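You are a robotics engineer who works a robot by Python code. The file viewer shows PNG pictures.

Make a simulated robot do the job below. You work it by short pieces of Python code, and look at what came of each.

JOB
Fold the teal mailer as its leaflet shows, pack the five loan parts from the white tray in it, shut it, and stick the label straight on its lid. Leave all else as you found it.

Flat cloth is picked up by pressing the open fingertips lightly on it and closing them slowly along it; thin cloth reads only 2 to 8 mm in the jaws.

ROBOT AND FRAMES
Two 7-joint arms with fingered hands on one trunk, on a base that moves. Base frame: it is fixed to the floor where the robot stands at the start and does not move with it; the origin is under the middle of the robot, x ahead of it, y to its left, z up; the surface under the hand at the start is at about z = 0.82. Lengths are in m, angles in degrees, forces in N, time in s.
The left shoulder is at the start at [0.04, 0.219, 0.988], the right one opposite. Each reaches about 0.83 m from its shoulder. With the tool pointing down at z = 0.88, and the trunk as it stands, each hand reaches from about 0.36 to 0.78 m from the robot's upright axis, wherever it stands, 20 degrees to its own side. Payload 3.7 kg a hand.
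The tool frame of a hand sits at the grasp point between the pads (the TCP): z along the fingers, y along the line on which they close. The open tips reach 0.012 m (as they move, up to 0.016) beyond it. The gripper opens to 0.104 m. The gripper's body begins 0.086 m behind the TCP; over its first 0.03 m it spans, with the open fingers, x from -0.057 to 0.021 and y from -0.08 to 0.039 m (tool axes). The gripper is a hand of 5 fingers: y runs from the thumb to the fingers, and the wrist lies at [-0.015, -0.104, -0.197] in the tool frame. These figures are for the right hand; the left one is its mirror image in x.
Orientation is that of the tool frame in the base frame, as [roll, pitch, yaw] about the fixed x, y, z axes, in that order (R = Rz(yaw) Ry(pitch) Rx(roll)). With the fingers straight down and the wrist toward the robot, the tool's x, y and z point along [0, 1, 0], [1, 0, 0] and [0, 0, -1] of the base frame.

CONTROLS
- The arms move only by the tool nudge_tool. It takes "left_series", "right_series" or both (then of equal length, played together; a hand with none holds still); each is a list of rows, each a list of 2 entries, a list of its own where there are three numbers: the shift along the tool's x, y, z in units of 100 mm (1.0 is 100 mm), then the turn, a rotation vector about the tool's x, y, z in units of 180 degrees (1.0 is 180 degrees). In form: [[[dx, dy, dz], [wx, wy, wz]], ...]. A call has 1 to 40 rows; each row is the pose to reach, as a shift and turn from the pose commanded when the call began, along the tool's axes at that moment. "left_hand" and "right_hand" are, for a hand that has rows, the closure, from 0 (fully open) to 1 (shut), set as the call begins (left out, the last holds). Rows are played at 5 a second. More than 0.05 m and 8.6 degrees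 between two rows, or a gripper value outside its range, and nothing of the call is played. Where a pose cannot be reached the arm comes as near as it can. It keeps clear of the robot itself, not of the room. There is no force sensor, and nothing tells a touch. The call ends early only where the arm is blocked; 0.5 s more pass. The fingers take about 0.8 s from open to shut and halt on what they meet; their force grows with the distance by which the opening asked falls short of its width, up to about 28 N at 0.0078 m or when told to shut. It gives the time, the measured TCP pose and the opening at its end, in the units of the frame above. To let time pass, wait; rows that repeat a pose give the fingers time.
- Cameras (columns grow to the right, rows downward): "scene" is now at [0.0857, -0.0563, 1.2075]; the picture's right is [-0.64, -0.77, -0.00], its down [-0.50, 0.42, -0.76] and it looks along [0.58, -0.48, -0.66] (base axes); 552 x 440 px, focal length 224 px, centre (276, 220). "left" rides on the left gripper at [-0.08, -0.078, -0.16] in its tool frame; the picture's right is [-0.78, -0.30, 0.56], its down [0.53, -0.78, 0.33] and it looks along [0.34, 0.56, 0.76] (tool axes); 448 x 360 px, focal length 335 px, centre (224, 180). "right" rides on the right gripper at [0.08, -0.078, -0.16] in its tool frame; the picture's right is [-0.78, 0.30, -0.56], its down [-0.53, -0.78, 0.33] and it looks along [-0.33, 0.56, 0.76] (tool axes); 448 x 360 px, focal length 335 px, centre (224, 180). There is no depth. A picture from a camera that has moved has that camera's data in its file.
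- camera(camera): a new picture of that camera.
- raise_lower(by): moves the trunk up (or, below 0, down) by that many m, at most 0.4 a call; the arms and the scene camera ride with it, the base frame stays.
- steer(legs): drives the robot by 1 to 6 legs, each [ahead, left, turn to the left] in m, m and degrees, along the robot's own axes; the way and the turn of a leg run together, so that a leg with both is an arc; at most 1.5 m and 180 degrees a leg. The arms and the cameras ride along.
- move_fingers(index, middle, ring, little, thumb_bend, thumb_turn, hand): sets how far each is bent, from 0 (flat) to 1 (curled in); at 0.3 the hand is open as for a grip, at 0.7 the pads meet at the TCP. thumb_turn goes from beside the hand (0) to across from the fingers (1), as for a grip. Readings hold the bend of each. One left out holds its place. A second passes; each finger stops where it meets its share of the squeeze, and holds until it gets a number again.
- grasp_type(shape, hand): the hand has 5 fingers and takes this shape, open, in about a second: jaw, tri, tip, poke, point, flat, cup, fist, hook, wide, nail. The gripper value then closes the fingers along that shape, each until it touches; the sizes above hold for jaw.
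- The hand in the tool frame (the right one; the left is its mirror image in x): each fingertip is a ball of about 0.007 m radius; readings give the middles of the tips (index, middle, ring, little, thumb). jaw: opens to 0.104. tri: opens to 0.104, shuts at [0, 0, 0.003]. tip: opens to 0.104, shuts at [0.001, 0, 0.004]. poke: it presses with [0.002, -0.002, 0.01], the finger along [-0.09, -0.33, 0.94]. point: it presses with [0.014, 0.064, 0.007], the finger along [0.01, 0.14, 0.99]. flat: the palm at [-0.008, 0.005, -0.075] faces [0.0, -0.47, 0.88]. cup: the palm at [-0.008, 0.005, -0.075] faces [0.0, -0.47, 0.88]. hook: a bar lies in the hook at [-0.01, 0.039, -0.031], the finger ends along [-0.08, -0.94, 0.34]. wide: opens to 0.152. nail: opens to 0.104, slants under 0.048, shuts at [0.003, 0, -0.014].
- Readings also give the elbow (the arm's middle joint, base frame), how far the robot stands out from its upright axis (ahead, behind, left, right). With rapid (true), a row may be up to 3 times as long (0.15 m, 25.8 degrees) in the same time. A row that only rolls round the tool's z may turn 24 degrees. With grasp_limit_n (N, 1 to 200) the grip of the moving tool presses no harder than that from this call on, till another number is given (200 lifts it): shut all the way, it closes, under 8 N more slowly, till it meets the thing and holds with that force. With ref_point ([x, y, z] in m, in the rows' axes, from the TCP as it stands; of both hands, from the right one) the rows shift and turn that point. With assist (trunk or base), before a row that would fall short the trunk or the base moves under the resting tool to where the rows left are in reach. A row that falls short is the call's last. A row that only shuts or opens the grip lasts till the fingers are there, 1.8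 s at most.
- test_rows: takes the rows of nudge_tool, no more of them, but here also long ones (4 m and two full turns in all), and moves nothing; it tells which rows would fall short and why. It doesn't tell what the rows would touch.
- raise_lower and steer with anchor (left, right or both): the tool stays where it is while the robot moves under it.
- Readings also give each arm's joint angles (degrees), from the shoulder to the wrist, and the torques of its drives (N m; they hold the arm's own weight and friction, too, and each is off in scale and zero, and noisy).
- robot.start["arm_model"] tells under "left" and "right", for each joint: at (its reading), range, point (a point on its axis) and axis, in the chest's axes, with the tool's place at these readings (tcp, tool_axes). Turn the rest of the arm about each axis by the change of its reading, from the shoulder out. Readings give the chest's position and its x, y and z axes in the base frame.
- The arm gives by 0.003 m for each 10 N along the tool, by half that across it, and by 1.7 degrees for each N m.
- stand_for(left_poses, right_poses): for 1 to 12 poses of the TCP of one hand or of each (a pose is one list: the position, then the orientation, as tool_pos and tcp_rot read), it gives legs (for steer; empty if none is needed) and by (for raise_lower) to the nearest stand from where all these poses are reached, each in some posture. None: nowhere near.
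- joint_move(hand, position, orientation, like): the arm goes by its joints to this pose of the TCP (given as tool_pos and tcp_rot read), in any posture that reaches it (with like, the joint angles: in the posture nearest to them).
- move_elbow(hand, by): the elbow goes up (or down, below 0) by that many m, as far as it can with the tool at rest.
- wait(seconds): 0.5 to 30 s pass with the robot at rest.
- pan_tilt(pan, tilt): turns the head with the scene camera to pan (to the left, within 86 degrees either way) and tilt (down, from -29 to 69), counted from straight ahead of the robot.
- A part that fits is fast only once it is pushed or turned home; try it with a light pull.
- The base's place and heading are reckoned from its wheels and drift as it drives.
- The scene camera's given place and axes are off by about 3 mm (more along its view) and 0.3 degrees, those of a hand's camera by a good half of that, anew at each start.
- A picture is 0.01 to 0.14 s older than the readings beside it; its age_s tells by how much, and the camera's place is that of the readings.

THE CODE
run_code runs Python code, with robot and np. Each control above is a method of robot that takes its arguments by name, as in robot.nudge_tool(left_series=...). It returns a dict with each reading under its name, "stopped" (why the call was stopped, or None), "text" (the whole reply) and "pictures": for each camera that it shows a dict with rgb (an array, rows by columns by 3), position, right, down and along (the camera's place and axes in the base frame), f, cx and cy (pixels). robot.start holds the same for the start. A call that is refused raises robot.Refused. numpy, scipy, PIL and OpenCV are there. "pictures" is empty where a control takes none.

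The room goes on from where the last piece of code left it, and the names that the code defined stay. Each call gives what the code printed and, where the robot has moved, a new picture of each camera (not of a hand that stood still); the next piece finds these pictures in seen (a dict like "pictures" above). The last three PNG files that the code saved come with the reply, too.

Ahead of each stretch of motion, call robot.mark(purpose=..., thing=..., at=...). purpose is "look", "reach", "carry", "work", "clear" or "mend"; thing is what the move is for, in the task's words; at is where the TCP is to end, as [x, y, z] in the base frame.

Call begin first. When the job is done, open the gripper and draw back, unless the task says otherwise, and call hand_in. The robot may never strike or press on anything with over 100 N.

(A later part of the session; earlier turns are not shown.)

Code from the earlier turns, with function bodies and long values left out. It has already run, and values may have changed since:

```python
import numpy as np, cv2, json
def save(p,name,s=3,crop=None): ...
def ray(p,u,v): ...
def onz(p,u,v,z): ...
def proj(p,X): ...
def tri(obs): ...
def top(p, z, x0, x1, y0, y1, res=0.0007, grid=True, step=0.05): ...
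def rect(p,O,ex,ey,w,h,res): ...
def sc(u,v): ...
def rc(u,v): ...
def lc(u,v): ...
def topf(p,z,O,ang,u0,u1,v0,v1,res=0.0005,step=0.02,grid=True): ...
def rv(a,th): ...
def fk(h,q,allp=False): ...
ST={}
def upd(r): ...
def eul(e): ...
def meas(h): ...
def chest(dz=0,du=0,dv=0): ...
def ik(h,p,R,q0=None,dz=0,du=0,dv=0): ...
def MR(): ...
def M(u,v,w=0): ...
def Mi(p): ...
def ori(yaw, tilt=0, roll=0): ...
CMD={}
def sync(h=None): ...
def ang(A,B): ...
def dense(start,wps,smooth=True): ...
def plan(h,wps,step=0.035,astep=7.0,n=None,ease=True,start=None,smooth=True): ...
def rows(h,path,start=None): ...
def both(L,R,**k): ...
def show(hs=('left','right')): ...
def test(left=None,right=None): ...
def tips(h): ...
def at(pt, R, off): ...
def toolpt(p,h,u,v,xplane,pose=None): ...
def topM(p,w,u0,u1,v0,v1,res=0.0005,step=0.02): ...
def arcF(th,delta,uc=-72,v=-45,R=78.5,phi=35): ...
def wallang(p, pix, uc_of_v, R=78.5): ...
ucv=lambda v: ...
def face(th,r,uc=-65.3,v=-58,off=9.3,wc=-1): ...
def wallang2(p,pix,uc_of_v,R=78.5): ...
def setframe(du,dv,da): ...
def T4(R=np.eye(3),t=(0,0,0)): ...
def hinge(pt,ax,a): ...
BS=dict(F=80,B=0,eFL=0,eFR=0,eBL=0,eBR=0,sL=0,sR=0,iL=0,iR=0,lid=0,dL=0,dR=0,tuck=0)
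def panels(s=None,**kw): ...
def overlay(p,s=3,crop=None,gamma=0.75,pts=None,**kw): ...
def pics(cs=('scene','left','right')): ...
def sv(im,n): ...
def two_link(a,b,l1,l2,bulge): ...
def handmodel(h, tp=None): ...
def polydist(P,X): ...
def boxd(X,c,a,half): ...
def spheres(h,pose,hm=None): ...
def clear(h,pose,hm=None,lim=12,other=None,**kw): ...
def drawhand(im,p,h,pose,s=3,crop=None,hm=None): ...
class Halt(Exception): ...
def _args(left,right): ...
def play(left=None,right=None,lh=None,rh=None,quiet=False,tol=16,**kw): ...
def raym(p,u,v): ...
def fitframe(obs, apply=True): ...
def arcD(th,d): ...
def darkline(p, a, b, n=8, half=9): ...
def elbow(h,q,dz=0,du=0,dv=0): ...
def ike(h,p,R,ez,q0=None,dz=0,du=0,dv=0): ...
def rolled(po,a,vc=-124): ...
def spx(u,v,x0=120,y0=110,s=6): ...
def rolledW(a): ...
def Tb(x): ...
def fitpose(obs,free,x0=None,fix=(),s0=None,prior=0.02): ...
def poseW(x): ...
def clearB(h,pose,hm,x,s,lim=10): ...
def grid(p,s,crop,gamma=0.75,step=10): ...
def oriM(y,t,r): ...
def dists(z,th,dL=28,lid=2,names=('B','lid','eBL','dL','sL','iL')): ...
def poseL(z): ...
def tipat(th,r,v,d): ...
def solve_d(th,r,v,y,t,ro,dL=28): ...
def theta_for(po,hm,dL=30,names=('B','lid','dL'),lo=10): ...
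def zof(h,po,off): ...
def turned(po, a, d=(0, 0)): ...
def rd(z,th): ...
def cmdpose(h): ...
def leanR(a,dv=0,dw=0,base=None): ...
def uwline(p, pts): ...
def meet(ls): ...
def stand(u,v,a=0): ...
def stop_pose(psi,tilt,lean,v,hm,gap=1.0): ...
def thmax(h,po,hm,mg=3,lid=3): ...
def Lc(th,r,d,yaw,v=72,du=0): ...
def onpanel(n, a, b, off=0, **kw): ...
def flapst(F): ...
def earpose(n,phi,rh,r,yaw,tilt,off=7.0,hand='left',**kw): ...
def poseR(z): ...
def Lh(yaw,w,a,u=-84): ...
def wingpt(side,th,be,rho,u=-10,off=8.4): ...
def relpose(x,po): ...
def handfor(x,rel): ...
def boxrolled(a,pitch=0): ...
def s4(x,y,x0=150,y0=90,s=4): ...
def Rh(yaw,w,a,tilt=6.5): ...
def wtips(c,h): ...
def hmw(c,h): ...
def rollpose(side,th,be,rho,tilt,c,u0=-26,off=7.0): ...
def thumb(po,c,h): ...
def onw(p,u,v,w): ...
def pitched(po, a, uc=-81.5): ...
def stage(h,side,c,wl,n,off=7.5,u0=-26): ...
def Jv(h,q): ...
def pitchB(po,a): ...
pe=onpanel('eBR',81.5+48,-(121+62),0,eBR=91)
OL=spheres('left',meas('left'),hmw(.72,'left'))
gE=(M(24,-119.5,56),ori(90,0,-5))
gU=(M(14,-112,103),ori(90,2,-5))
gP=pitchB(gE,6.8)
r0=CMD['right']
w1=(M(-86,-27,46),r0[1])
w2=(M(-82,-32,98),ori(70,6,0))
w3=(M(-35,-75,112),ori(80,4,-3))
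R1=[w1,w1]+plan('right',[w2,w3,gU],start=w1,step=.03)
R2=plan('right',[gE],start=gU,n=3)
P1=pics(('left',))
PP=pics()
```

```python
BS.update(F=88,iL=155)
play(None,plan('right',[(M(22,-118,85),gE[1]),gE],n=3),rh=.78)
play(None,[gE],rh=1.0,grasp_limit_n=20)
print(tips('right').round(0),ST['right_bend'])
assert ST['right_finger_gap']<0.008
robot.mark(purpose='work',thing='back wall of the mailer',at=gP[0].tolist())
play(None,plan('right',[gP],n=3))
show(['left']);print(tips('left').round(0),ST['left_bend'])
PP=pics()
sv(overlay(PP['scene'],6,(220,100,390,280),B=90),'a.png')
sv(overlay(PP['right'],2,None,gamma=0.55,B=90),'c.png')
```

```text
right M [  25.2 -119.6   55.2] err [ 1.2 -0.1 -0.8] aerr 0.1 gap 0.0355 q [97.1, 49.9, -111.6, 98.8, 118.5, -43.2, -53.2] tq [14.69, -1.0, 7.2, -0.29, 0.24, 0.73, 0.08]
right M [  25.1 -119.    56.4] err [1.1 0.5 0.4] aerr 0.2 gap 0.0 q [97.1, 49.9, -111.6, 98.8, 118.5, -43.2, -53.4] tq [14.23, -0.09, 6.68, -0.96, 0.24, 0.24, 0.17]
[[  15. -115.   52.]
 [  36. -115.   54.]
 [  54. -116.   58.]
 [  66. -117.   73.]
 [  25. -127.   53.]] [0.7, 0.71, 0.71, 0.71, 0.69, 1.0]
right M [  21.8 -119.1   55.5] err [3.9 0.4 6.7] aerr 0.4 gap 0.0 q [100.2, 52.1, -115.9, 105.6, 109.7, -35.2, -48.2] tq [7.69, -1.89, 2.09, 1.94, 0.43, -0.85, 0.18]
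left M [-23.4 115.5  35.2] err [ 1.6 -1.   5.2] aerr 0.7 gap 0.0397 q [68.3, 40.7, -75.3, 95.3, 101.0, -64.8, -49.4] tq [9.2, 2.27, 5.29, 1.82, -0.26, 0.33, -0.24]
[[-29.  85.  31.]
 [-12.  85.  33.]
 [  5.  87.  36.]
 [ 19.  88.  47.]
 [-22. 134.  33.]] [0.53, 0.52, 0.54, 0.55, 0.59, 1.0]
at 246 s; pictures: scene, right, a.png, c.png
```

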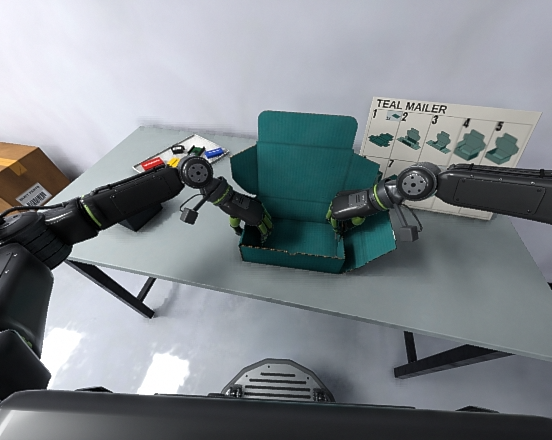

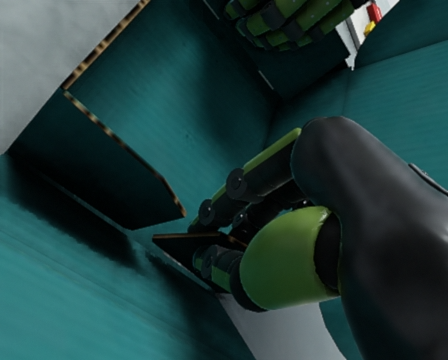

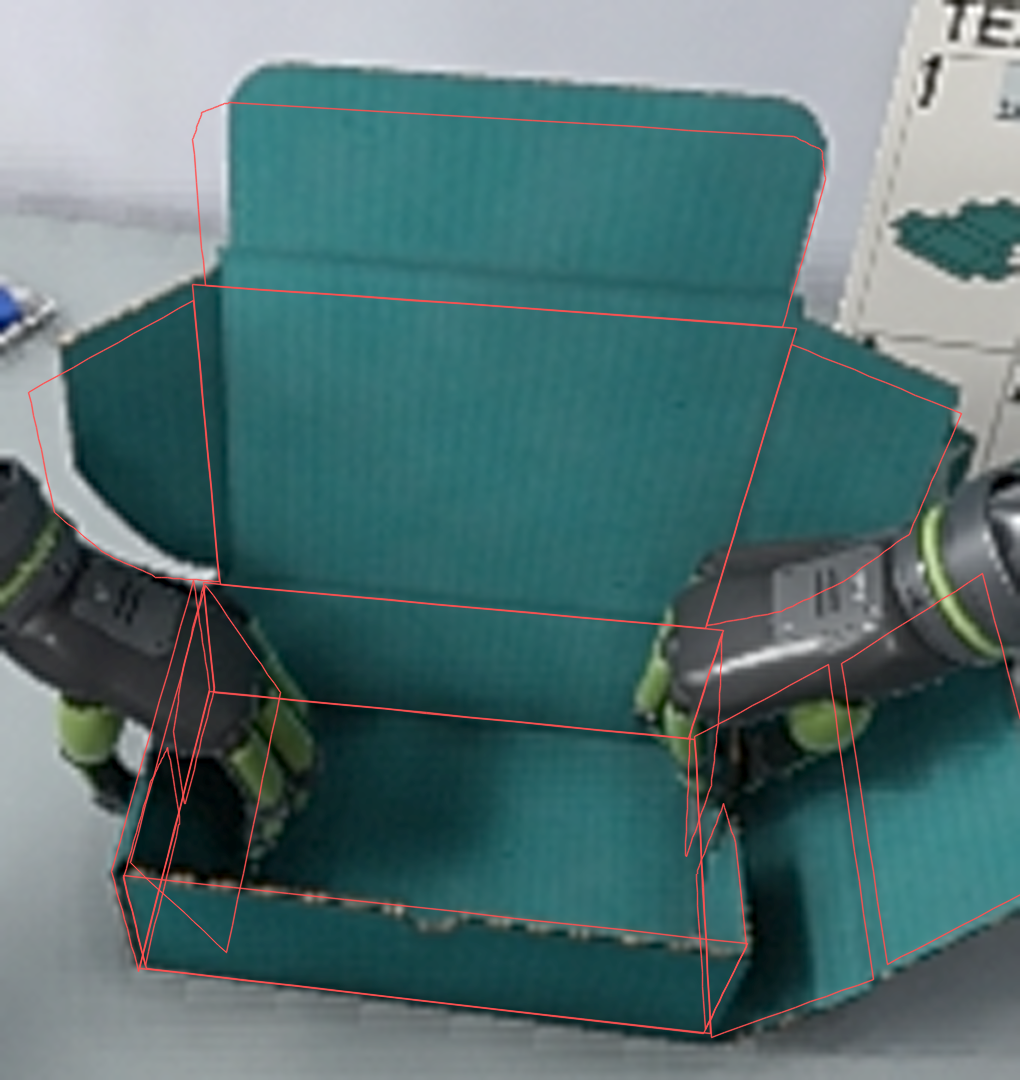

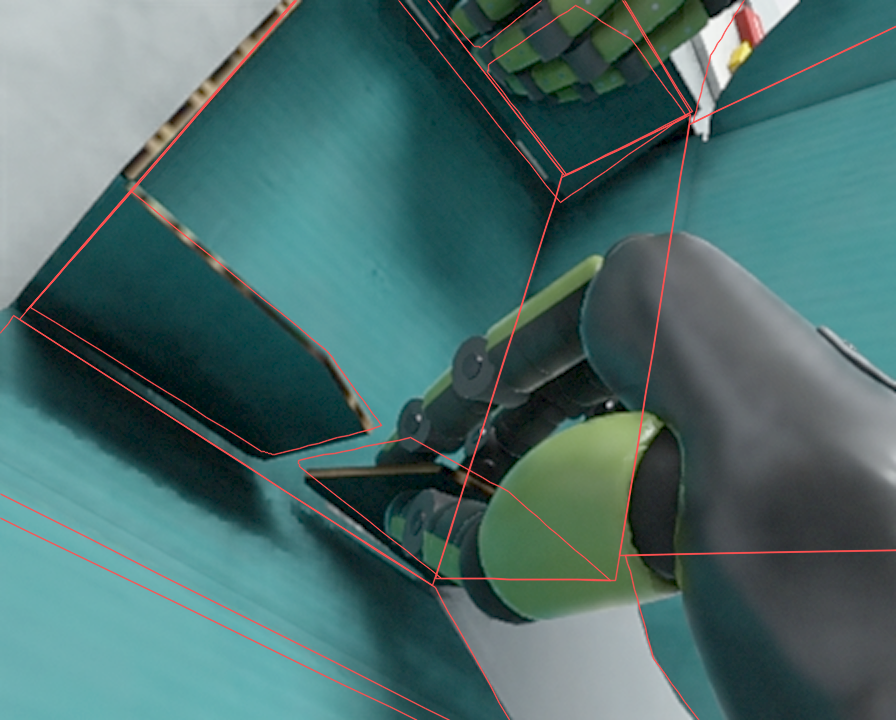

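```python
robot.mark(purpose='mend',thing='left wall of the mailer',at=M(-24,116,38).tolist())
play([(M(-24,116,38),CMD['left'][1])]*2,lh=1.0,grasp_limit_n=2.5,tol=14)
show(['right']);print(tips('left').round(0),ST['left_bend'])
PP=pics()
sv(overlay(PP['scene'],6,(220,100,390,280),B=90),'a.png')
sv(overlay(PP['right'],2,None,gamma=0.55,B=90),'c.png')
```

```text
left M [-23.  116.9  38.7] err [1.  0.9 0.7] aerr 0.4 gap 0.0353 q [68.8, 40.7, -75.2, 95.4, 101.2, -65.4, -48.8] tq [11.75, 2.86, 7.75, 3.12, 0.51, 0.3, -0.14]
right M [  18.4 -118.7   48.9] err [0.5 0.8 0.1] aerr 0.1 gap 0.0 q [99.8, 52.4, -116.3, 106.2, 109.3, -34.7, -48.3] tq [11.81, -0.74, 5.95, -1.49, -0.15, 0.51, 0.0]
[[-29.  87.  35.]
 [-12.  87.  35.]
 [  5.  88.  39.]
 [ 20.  91.  51.]
 [-22. 135.  36.]] [0.53, 0.52, 0.54, 0.57, 0.61, 1.0]
at 248 s; pictures: scene, right, left, a.png, c.png
```

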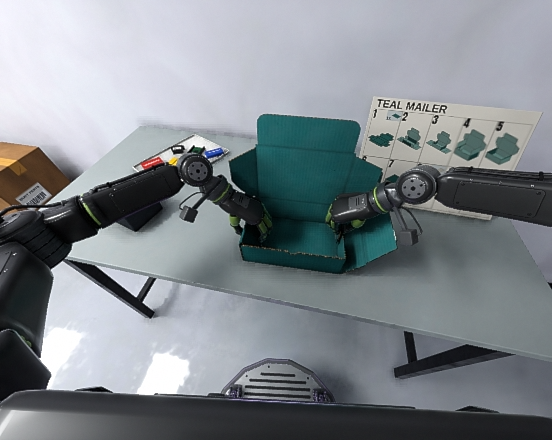

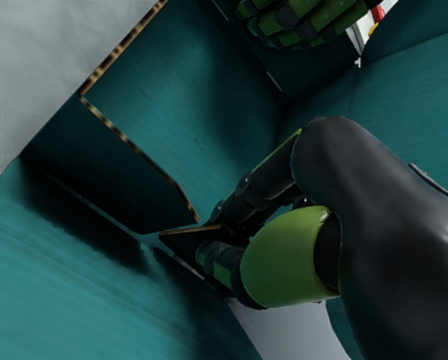

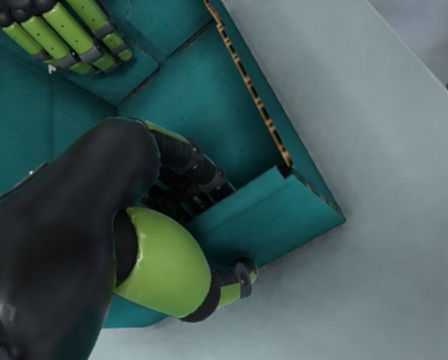

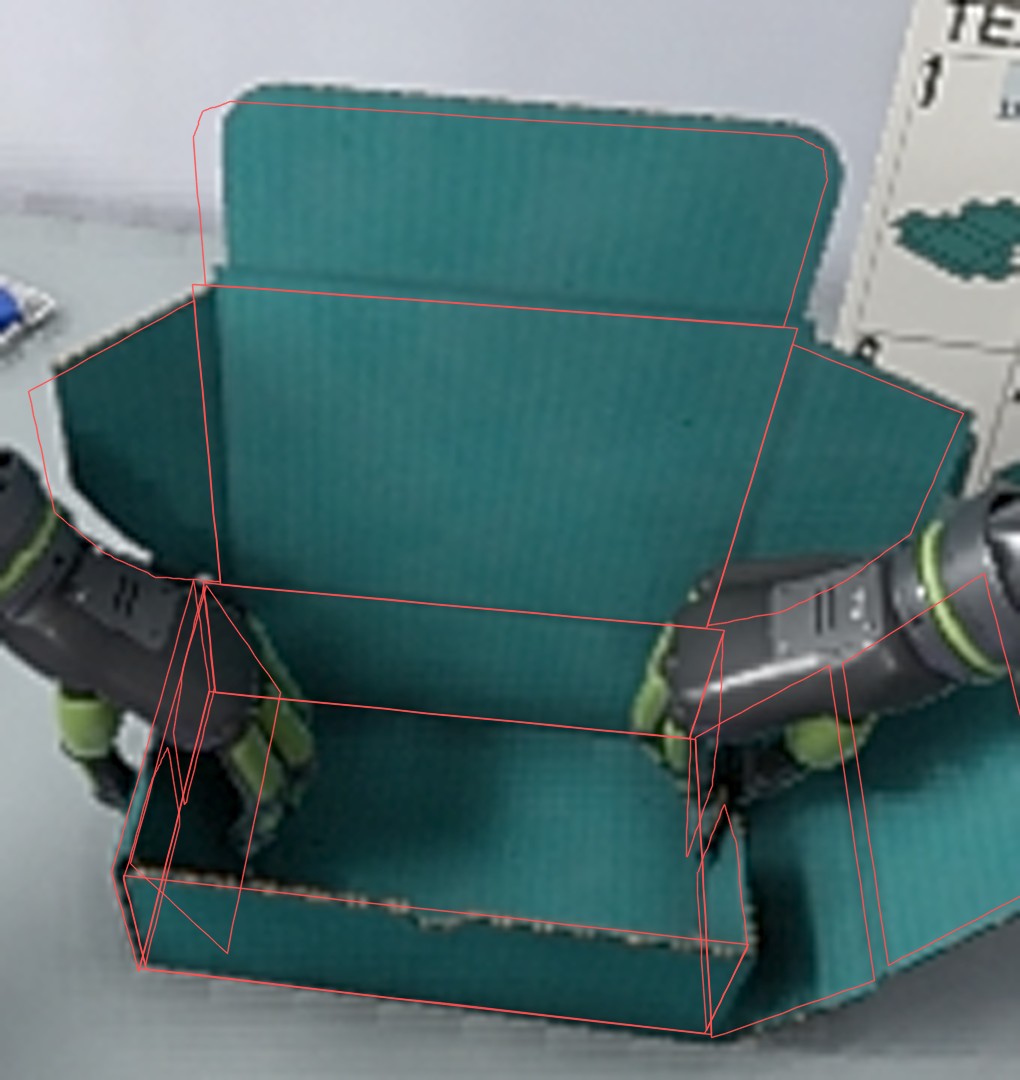

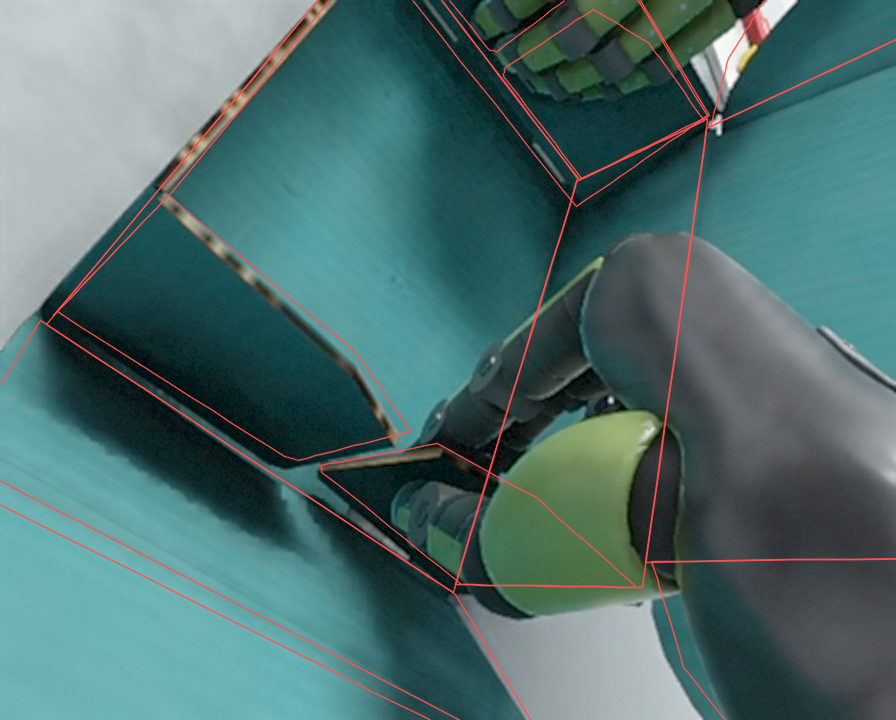

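```python
robot.mark(purpose='work',thing='left inner wall of the mailer',at=M(-24,121,33).tolist())
play(None,plan('right',[pitchB(CMD['right'],2.0)],n=1))
play(plan('left',[(M(-24,121,33),ori(-91,0,0))],n=3),lh=1.0,grasp_limit_n=14,tol=12)
show(['right']);print(tips('left').round(0),ST['left_bend'])
PP=pics()
kw=dict(B=90,F=89,sL=90,iL=180)
sv(overlay(PP['scene'],6,(220,100,390,280),**kw),'a.png')
sv(grid(PP['right'],4,(150,0,400,150),gamma=0.45),'c.png')
sv(grid(PP['left'],3,(100,50,400,350),gamma=0.6),'b.png')
```

```text
right M [  17.8 -119.1   48.8] err [1.5 0.4 2.2] aerr 0.1 gap 0.0 q [100.2, 52.7, -117.2, 107.7, 106.1, -32.8, -46.5] tq [10.43, -1.22, 4.47, -0.97, -0.07, 0.02, 0.01]
left M [-23.2 122.6  33.7] err [0.8 1.6 0.7] aerr 0.2 gap 0.0223 q [68.3, 41.0, -75.1, 94.6, 101.6, -66.0, -50.6] tq [12.26, 1.2, 8.05, 3.8, 0.83, 0.91, -0.11]
right M [  18.  -118.1   48.7] err [1.7 1.4 2.1] aerr 0.1 gap 0.0 q [100.2, 53.0, -117.3, 107.9, 105.8, -32.6, -46.2] tq [11.07, -1.54, 5.17, 0.31, 0.1, 0.36, 0.09]
[[-29. 104.  31.]
 [-13. 102.  31.]
 [  4. 100.  34.]
 [ 19. 100.  45.]
 [-24. 128.  34.]] [0.61, 0.61, 0.59, 0.6, 0.79, 1.0]
at 250 s; pictures: scene, left, a.png, c.png, b.png
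```

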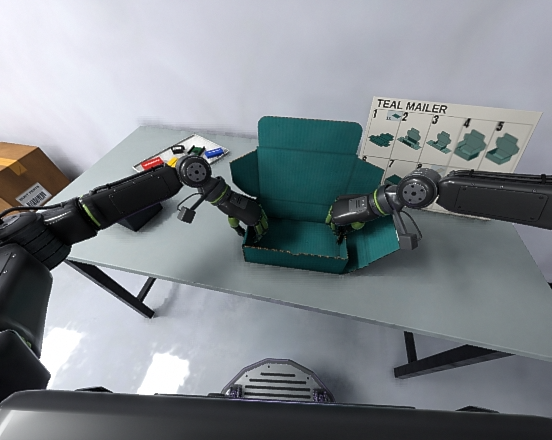

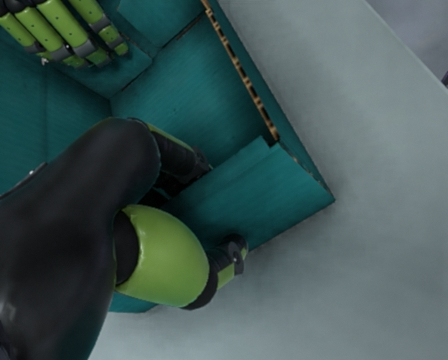

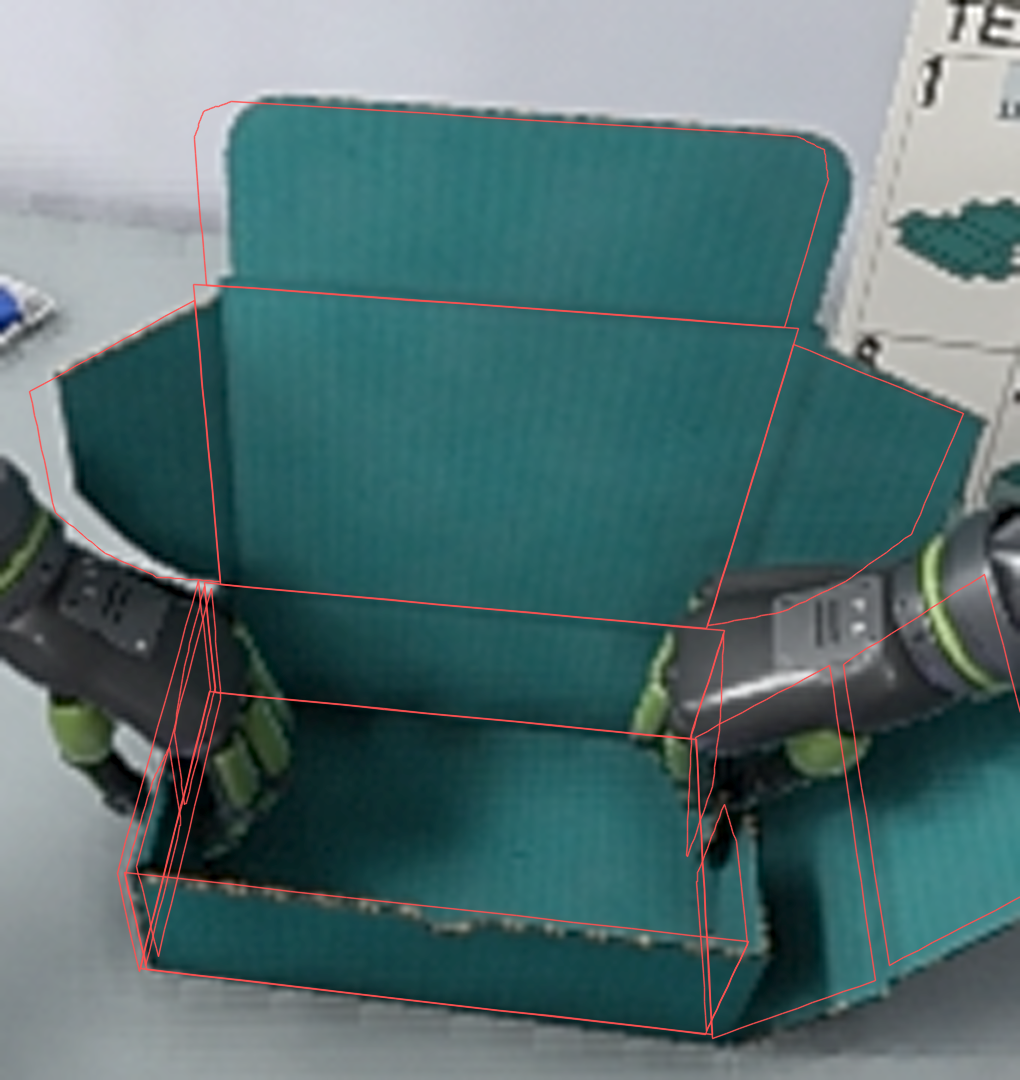

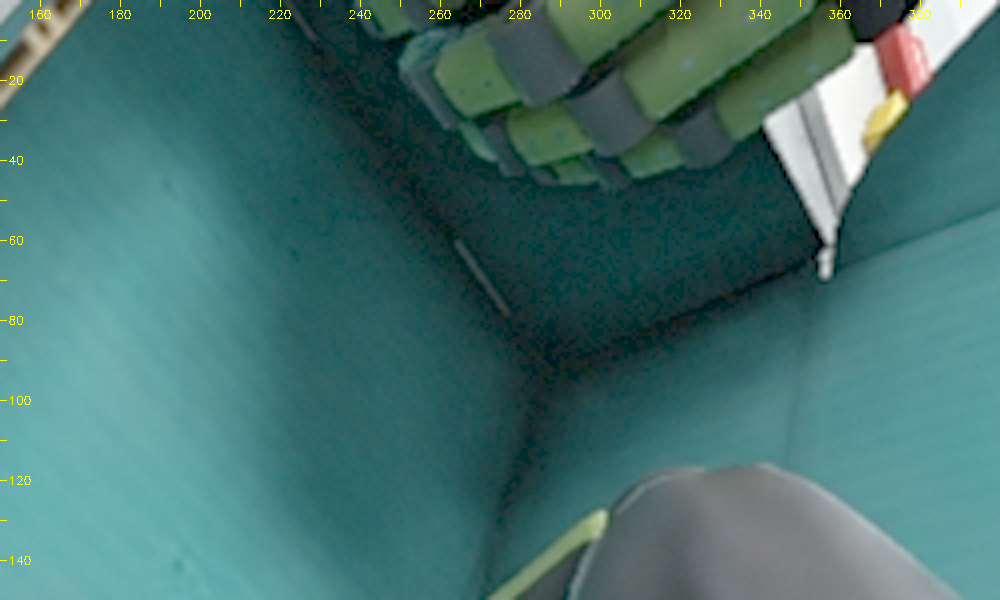

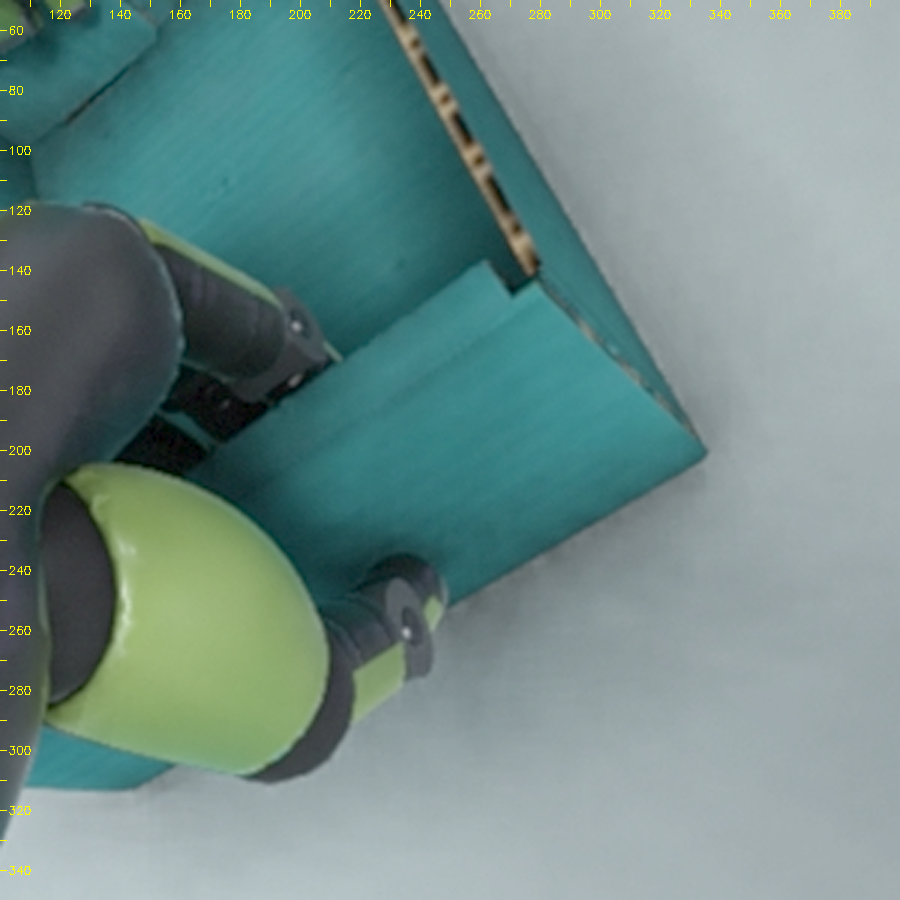

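```python
pl=PP['left'];pr=PP['right'];ps=PP['scene']
BS.update(B=89.5,F=89,sL=90,iL=180)
print('L base front',onw(pl,335.5,200.5,0.5).round(1),'rear',onw(pl,144,313,0.5).round(1))
print('outer top',onw(pl,279,143,80).round(1),'strip in',onw(pl,261.5,137,81).round(1),'fw',onw(pl,276,139,80).round(1),onw(pl,229,52,80).round(1))
print('tab',onw(pr,264.5,60,3.5).round(1),onw(pr,277,78.5,3.5).round(1),onw(pr,228,9,3.5).round(1))
sv(grid(pr,2,(0,0,448,360),gamma=0.55,step=20),'c.png')
sv(grid(ps,7,(230,205,370,290),gamma=0.55),'a.png')
```

```text
L base front [-81.3 118.4   0.5] rear [ 83.5 116.9   0.5]
outer top [-82.4 117.7  80. ] strip in [-77.3 110.4  81. ] fw [-82.1 115.1  80. ] [-83.   49.6  80. ]
tab [ 34.8 116.4   3.5] [ 60.1 115.1   3.5] [-29.  116.4   3.5]
at 250 s; pictures: c.png, a.png
```

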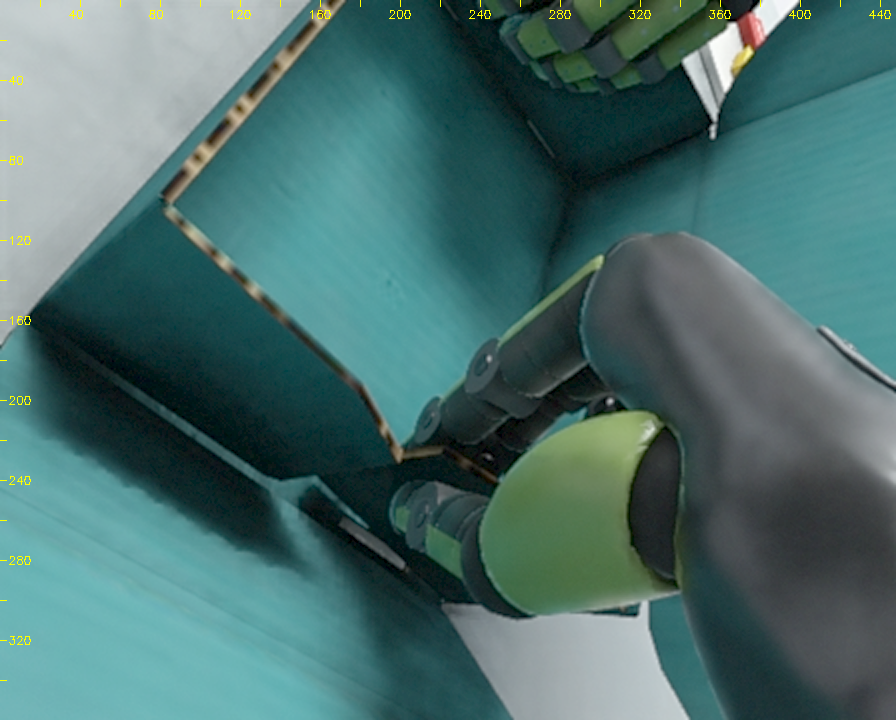

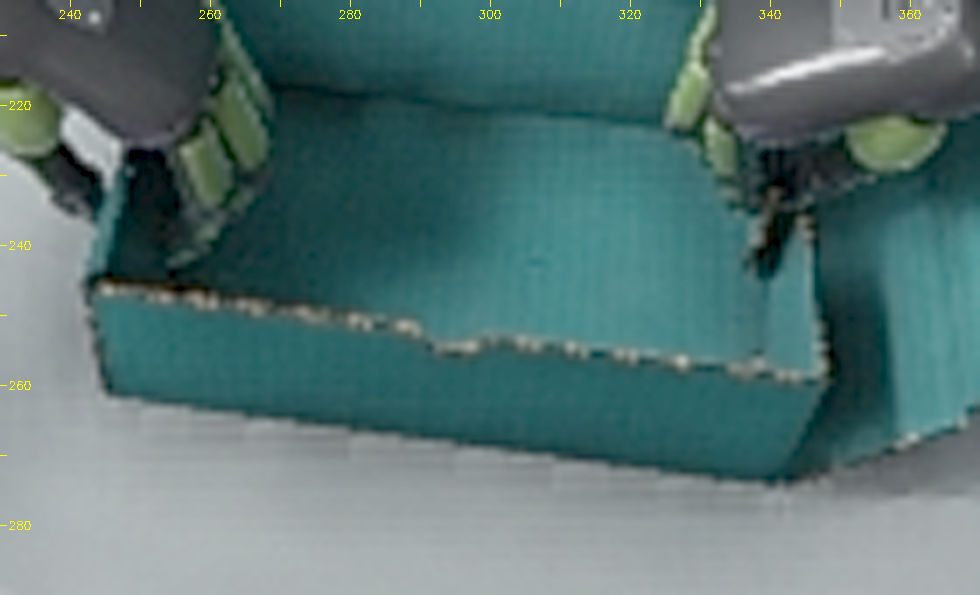

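```python
setframe(0,-6.7,-0.6)
BS.update(eBR=96,eFR=91)
OL=spheres('left',meas('left'),hmw(.92,'left'))
sv(overlay(PP['scene'],6,(230,100,410,290)),'a.png')
sv(overlay(PP['right'],2,None,gamma=0.55),'c.png')
print(Mi(CMD['right'][0]))
for th,be,rho,tilt,c,off in[(52,8,47,32,.58,30),(52,8,47,32,.58,18),(53,10,47,32,.58,8),(70,16,48,36,.58,7.5),(86,26,49,42,.58,7.5),(91,42,50,40,.58,7.5),(91,58,50,34,.58,7.5),(85,78,48,28,.58,7.5)]:
    po=rollpose('R',th,be,rho,tilt,c,u0=-18,off=off)
    print(th,be,rho,tilt,c,Mi(po[0]).round(0),'thumb',thumb(po,c,'right').round(0),'|',clear('right',po,hmw(c,'right'),lim=10,other=OL,sR=th,iR=be))
```

```text
[  17.50416361 -112.62287536   46.56058404]
52 8 47 32 0.58 [ -18. -261.   78.] thumb [ -18. -294.   55.] | 
52 8 47 32 0.58 [ -18. -251.   84.] thumb [ -18. -283.   61.] | idx-iR 7, mid-iR -1, ring-iR 6
53 10 47 32 0.58 [ -18. -239.   92.] thumb [ -18. -271.   68.] | idx-iR -2, mid-iR -9, ring-iR -3, lit-iR 4
70 16 48 36 0.58 [ -18. -198.  111.] thumb [ -18. -228.   85.] | idx-iR -0, mid-iR -0, ring-iR 1
86 26 49 42 0.58 [ -18. -150.  112.] thumb [ -18. -177.   83.] | idx-iR 0, mid-iR -0, ring-iR 3
91 42 50 40 0.58 [ -18. -125.  107.] thumb [ -18. -153.   79.] | idx-iR 0, mid-iR -0, ring-iR 3
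91 58 50 34 0.58 [ -18. -116.  100.] thumb [ -18. -147.   76.] | idx-iR 0, mid-iR -0, ring-iR 4
85 78 48 28 0.58 [ -18. -120.   93.] thumb [ -18. -154.   71.] | idx-iR 0, mid-iR -0, ring-iR 4
at 250 s; pictures: a.png, c.png
```

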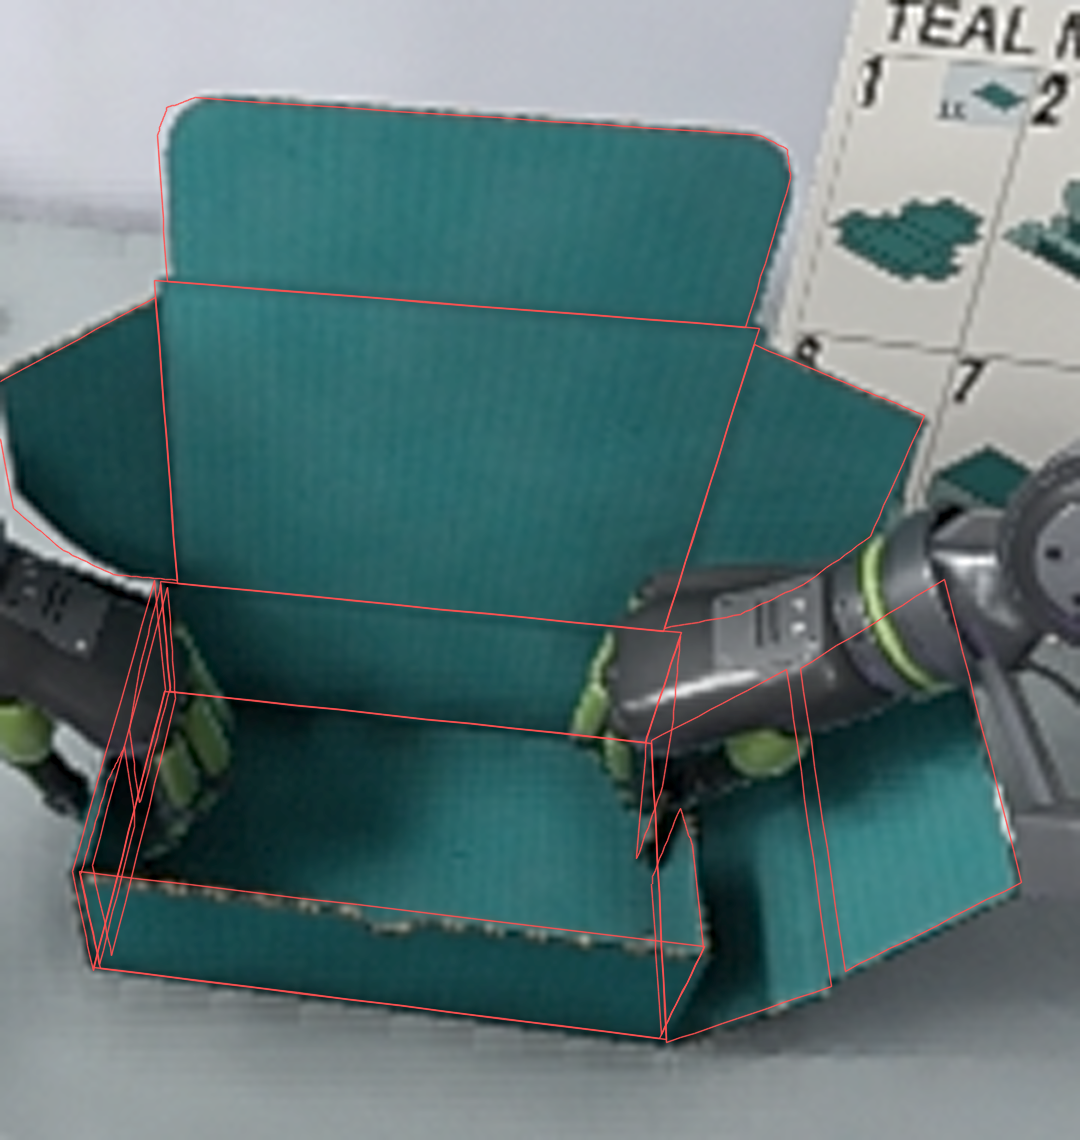

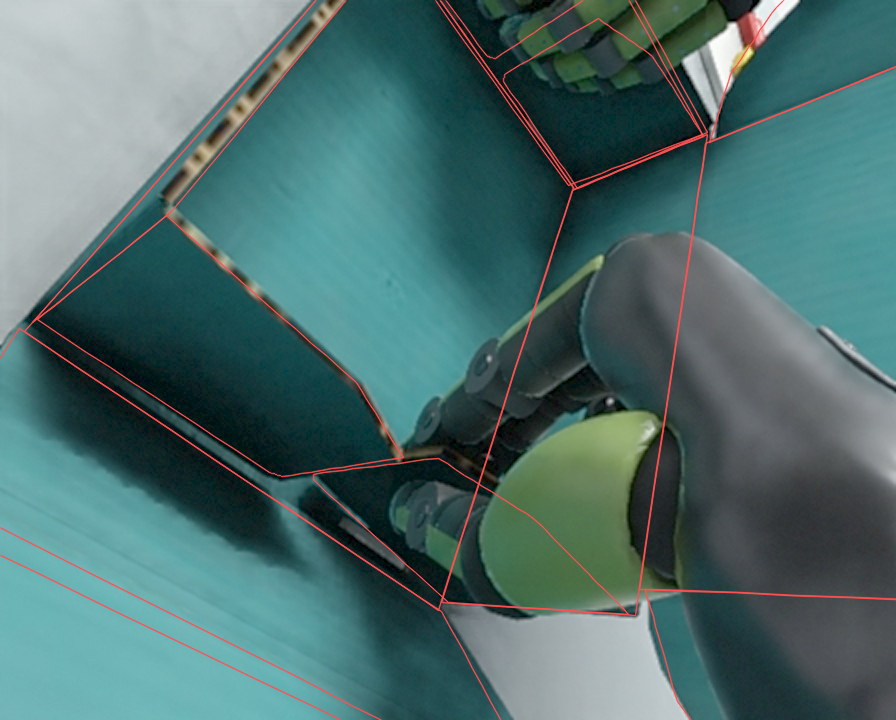

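```python
c=.6
r0=CMD['right']
wa=[(M(14,-111,75),ori(90,0,-8)),(M(6,-125,120),ori(90,6,-5)),(M(-8,-190,165),ori(90,18,0)),(M(-16,-262,158),ori(90,28,0)),(M(-18,-280,118),ori(90,34,0)),rollpose('R',52,8,48,35,c,u0=-18,off=19)]
wl=[(70,16,48,38),(86,26,49,42),(91,42,50,40),(91,58,50,34),(85,78,48,28)]
wb=[rollpose('R',*w,c,u0=-18,off=7.5) for w in wl]
r1=(M(17.5,-112.6,49),r0[1])
RA=[r1]+plan('right',wa,start=r1,step=.04,astep=8);RB=plan('right',wb,start=wa[-1],step=.025,astep=6)
for po in RA: print(Mi(po[0]).round(0),clear('right',po,hmw(c,'right'),lim=12,other=OL))
print(len(RA),len(RB));print(robot.test_rows(**_args(None,RA+RB))['text'][:300])
```

```text
[  17. -113.   49.] th-sR -2, th-iR 3
[  14. -111.   73.] 
[   9. -117.  103.] 
[   4. -132.  130.] 
[  -3. -159.  154.] 
[  -8. -192.  165.] th-iR 11
[ -13. -231.  163.] 
[ -16. -262.  158.] 
[ -18. -278.  130.] 
[ -18. -275.  104.] 
[ -18. -250.   84.] idx-iR 6, mid-iR -1, ring-iR 5, lit-iR 12
11 9
every row is in reach
right fingertips at the last pose, as now bent (base frame): [[0.413, -0.588, 0.912], [0.428, -0.59, 0.912], [0.444, -0.594, 0.916], [0.459, -0.598, 0.927], [0.416, -0.6, 0.909]]
at 250 s; pictures: scene
```

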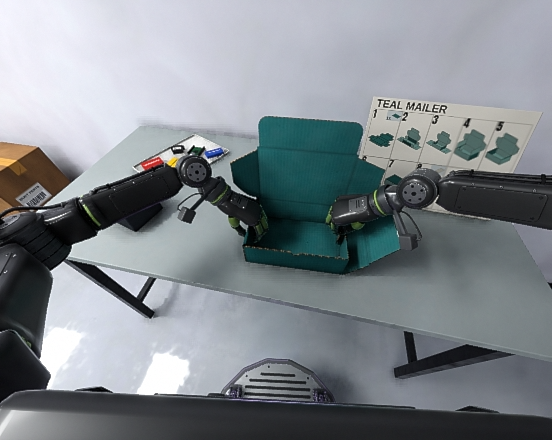

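```python
q=None;els=[]
for po in RA+RB:
    q,e1,e2=ik('right',po[0],po[1],q);els.append(Mi(elbow('right',q)))
els=np.array(els);print(els[::3].round(0),q.round(0))
assert els[:,2].min()>110
robot.mark(purpose='reach',thing='right inner wall of the mailer',at=wa[-1][0].tolist())
play(None,RA,rh=c,grasp_limit_n=200)
P1=pics(('scene',))
robot.mark(purpose='work',thing='right inner wall of the mailer',at=wb[-1][0].tolist())
play(None,RB,tol=8)
show(['left']);print(tips('right').round(0))
PP=pics()
kw=dict(sR=85,iR=78,eBR=92,eFR=92)
sv(overlay(PP['scene'],6,(230,100,410,290),**kw),'a.png')
sv(overlay(PP['right'],2,None,gamma=0.55,**kw),'c.png')
sv(grid(PP['left'],4,(20,0,260,160),gamma=0.5),'b.png')
```

```text
[[-173. -443.  345.]
 [-202. -468.  349.]
 [-270. -511.  327.]
 [-281. -514.  292.]
 [-270. -509.  280.]
 [-255. -497.  259.]
 [-231. -485.  265.]] [ 71.  65. -84. 102. 145. -47. -80.]
right M [ -17.7 -250.6   83.7] err [ 0.3 -0.3 -0.2] aerr 0.2 gap 0.0597 q [73.0, 75.3, -92.9, 86.5, 164.5, -67.5, -104.3] tq [10.21, 3.09, 7.18, 0.43, 0.91, -0.25, 0.07]
right M [ -16.9 -119.    94.5] err [ 1.1 -0.1  1. ] aerr 0.1 gap 0.0628 q [67.7, 64.9, -79.7, 102.1, 141.8, -47.8, -77.3] tq [10.5, 3.08, 6.17, 0.75, 0.23, 0.34, 0.03]
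left M [-23.7 128.5  34.7] err [1.7 1.  1.7] aerr 0.2 gap 0.0152 q [68.2, 40.8, -75.2, 94.5, 101.5, -65.8, -50.7] tq [11.59, 1.27, 7.39, 3.26, 0.73, 0.52, -0.15]
[[ -23.  -84.  108.]
 [  -6.  -82.  110.]
 [  10.  -85.  113.]
 [  25.  -89.  124.]
 [ -16. -152.   73.]]
at 256 s; pictures: scene, right, left, a.png, c.png, b.png
```

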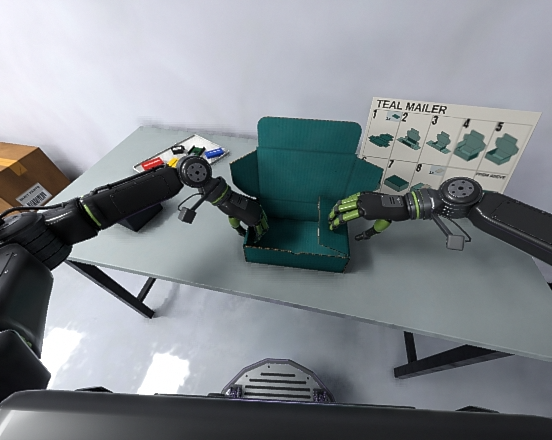

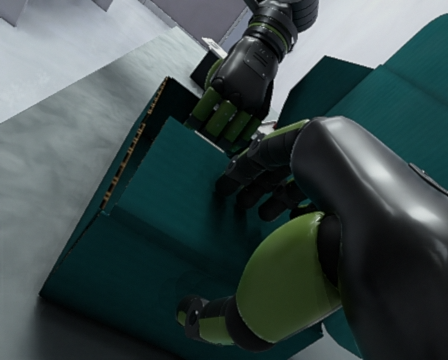

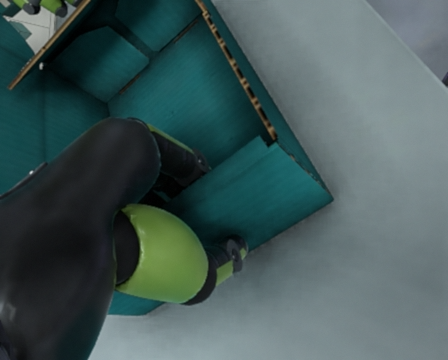

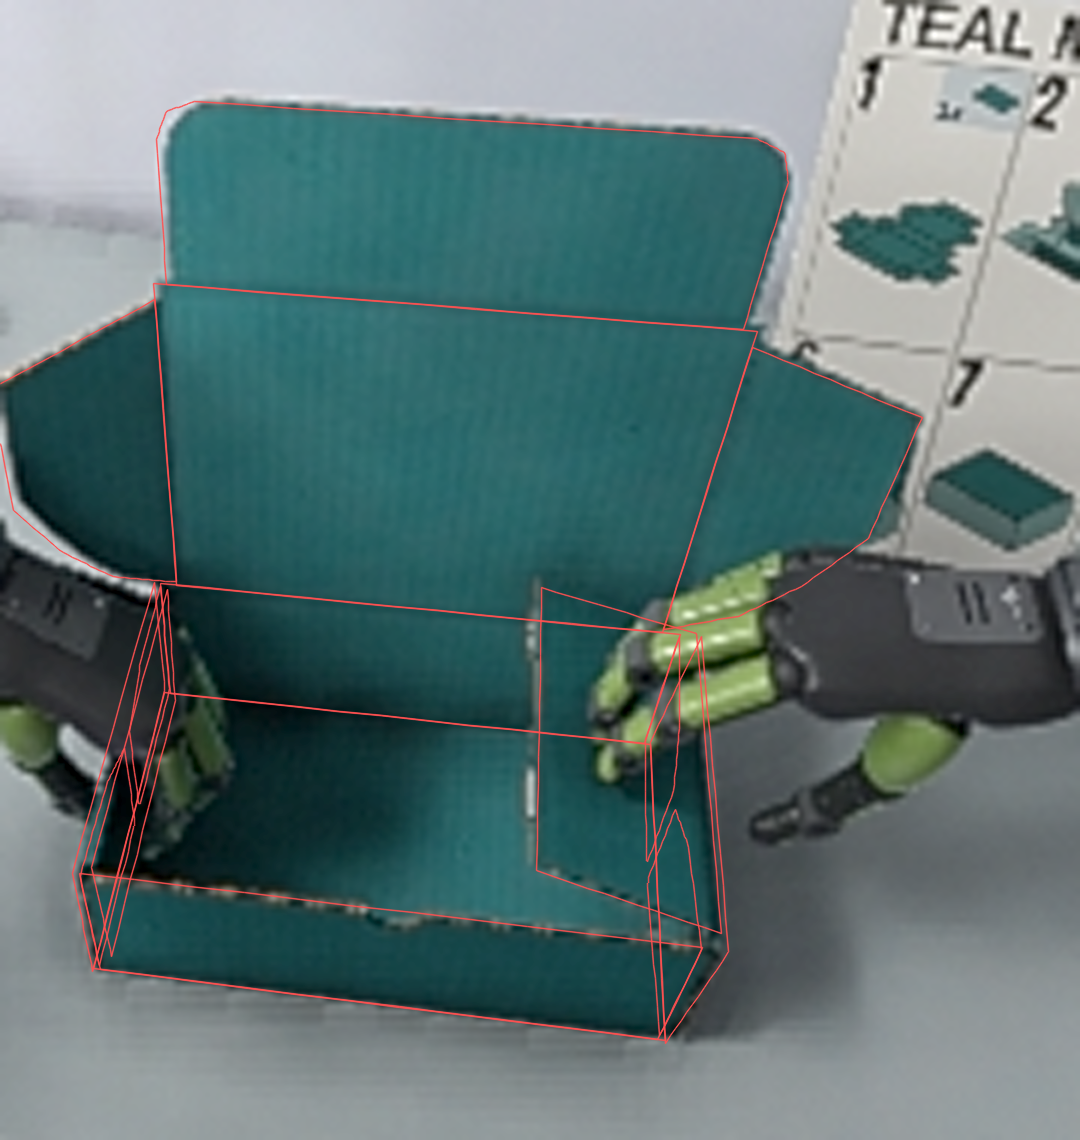

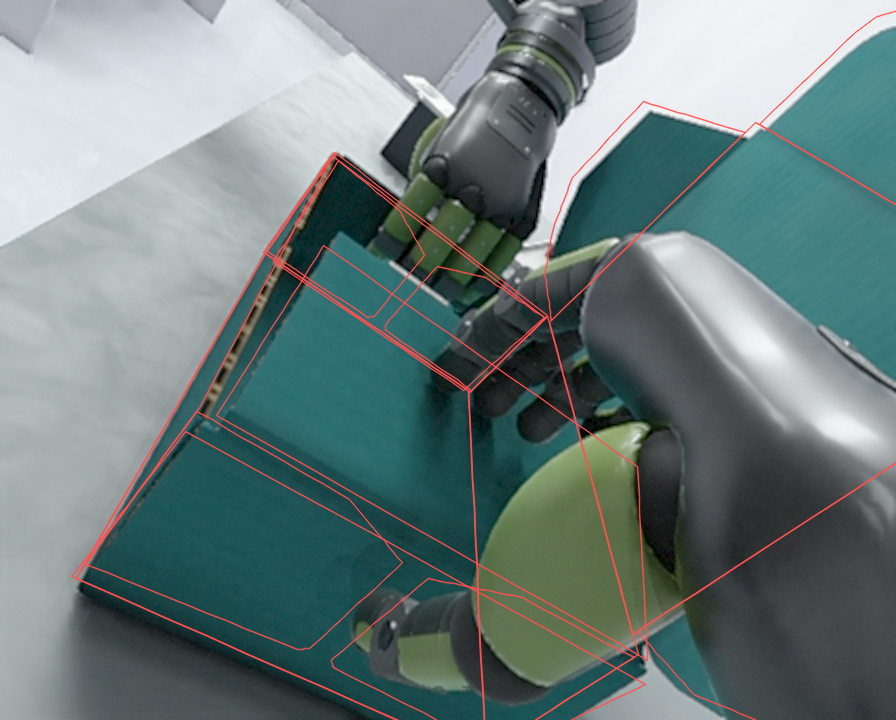

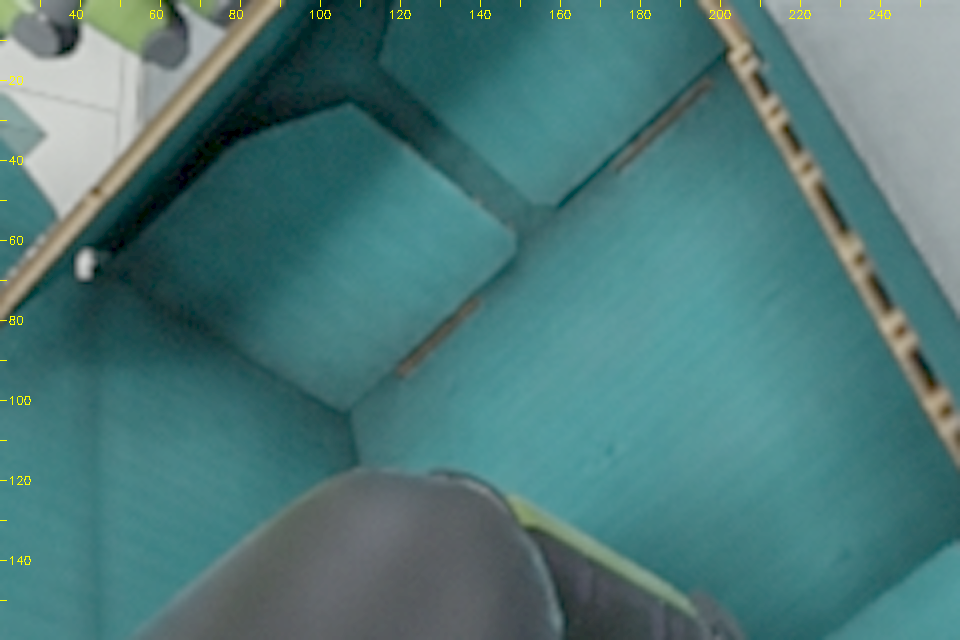

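```python
robot.mark(purpose='work',thing='right inner wall of the mailer',at=M(-18,-120.5,35).tolist())
def rp(w,c): return rollpose('R',*w,c,u0=-18,off=7.5)
play(None,plan('right',[rp(w,.66) for w in[(86,92,47,25),(86,110,46,18),(87,132,45,10)]],n=6),rh=.66,tol=5)
print(tips('right').round(0),ST['right_bend'])
play(None,plan('right',[rp(w,.8) for w in[(88,147,45,6),(89,161,45,2)]],n=2),rh=.8,tol=5)
print(tips('right').round(0),ST['right_bend'])
assert ST['right_finger_gap']<0.036
play(None,plan('right',[(M(-18,-120.5,36),ori(90,0,0))],n=2),rh=1.0,grasp_limit_n=18,tol=8)
print(tips('right').round(0),ST['right_bend']);show(['left'])
PP=pics()
BS.update(sR=90,iR=180,eBR=90,eFR=90)
sv(overlay(PP['scene'],6,(230,100,410,290)),'a.png')
sv(grid(PP['right'],2,(0,0,448,360),gamma=0.55,step=20),'c.png')
sv(grid(PP['left'],4,(20,0,260,160),gamma=0.5),'b.png')
```

```text
right M [ -18.3 -114.2   62. ] err [-0.3  1.3  2. ] aerr 0.4 gap 0.0526 q [78.1, 59.6, -89.6, 105.1, 118.4, -48.1, -54.7] tq [11.37, 1.02, 5.85, 0.11, 0.05, 0.15, 0.06]
[[ -24.  -81.   64.]
 [  -7.  -80.   64.]
 [   8.  -82.   67.]
 [  24.  -81.   81.]
 [ -18. -147.   53.]] [0.5, 0.49, 0.5, 0.5, 0.5, 1.0]
right M [ -17.9 -115.5   47.6] err [0.1 3.  1.9] aerr 0.2 gap 0.0399 q [81.3, 56.4, -93.3, 105.5, 109.6, -50.4, -46.0] tq [11.92, 1.5, 5.63, 0.39, -0.02, 0.05, 0.02]
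[[ -24.  -89.   44.]
 [  -7.  -87.   46.]
 [   9.  -88.   48.]
 [  24.  -90.   61.]
 [ -18. -139.   44.]] [0.55, 0.54, 0.55, 0.57, 0.56, 1.0]
Traceback (most recent call last):
  File "code172", line 8, in <module>
    assert ST['right_finger_gap']<0.036
           ^^^^^^^^^^^^^^^^^^^^^^^^^^^^
AssertionError
at 258 s; pictures: scene, right
```

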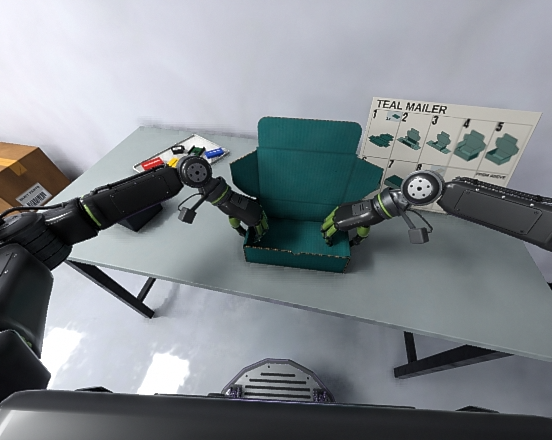

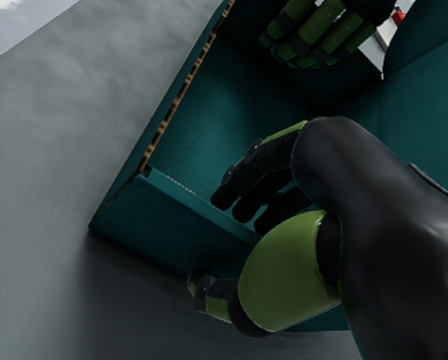

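```python
PP=pics()
kw=dict(sR=86,iR=150,eBR=90,eFR=90)
sv(overlay(PP['scene'],8,(280,180,390,290),gamma=.55,**kw),'a.png')
sv(overlay(PP['right'],4,(60,100,330,340),gamma=0.45,**kw),'c.png')
sv(overlay(PP['left'],4,(20,0,260,160),gamma=0.5,**kw),'b.png')
```

```text
at 259 s; pictures: a.png, c.png, b.png
```

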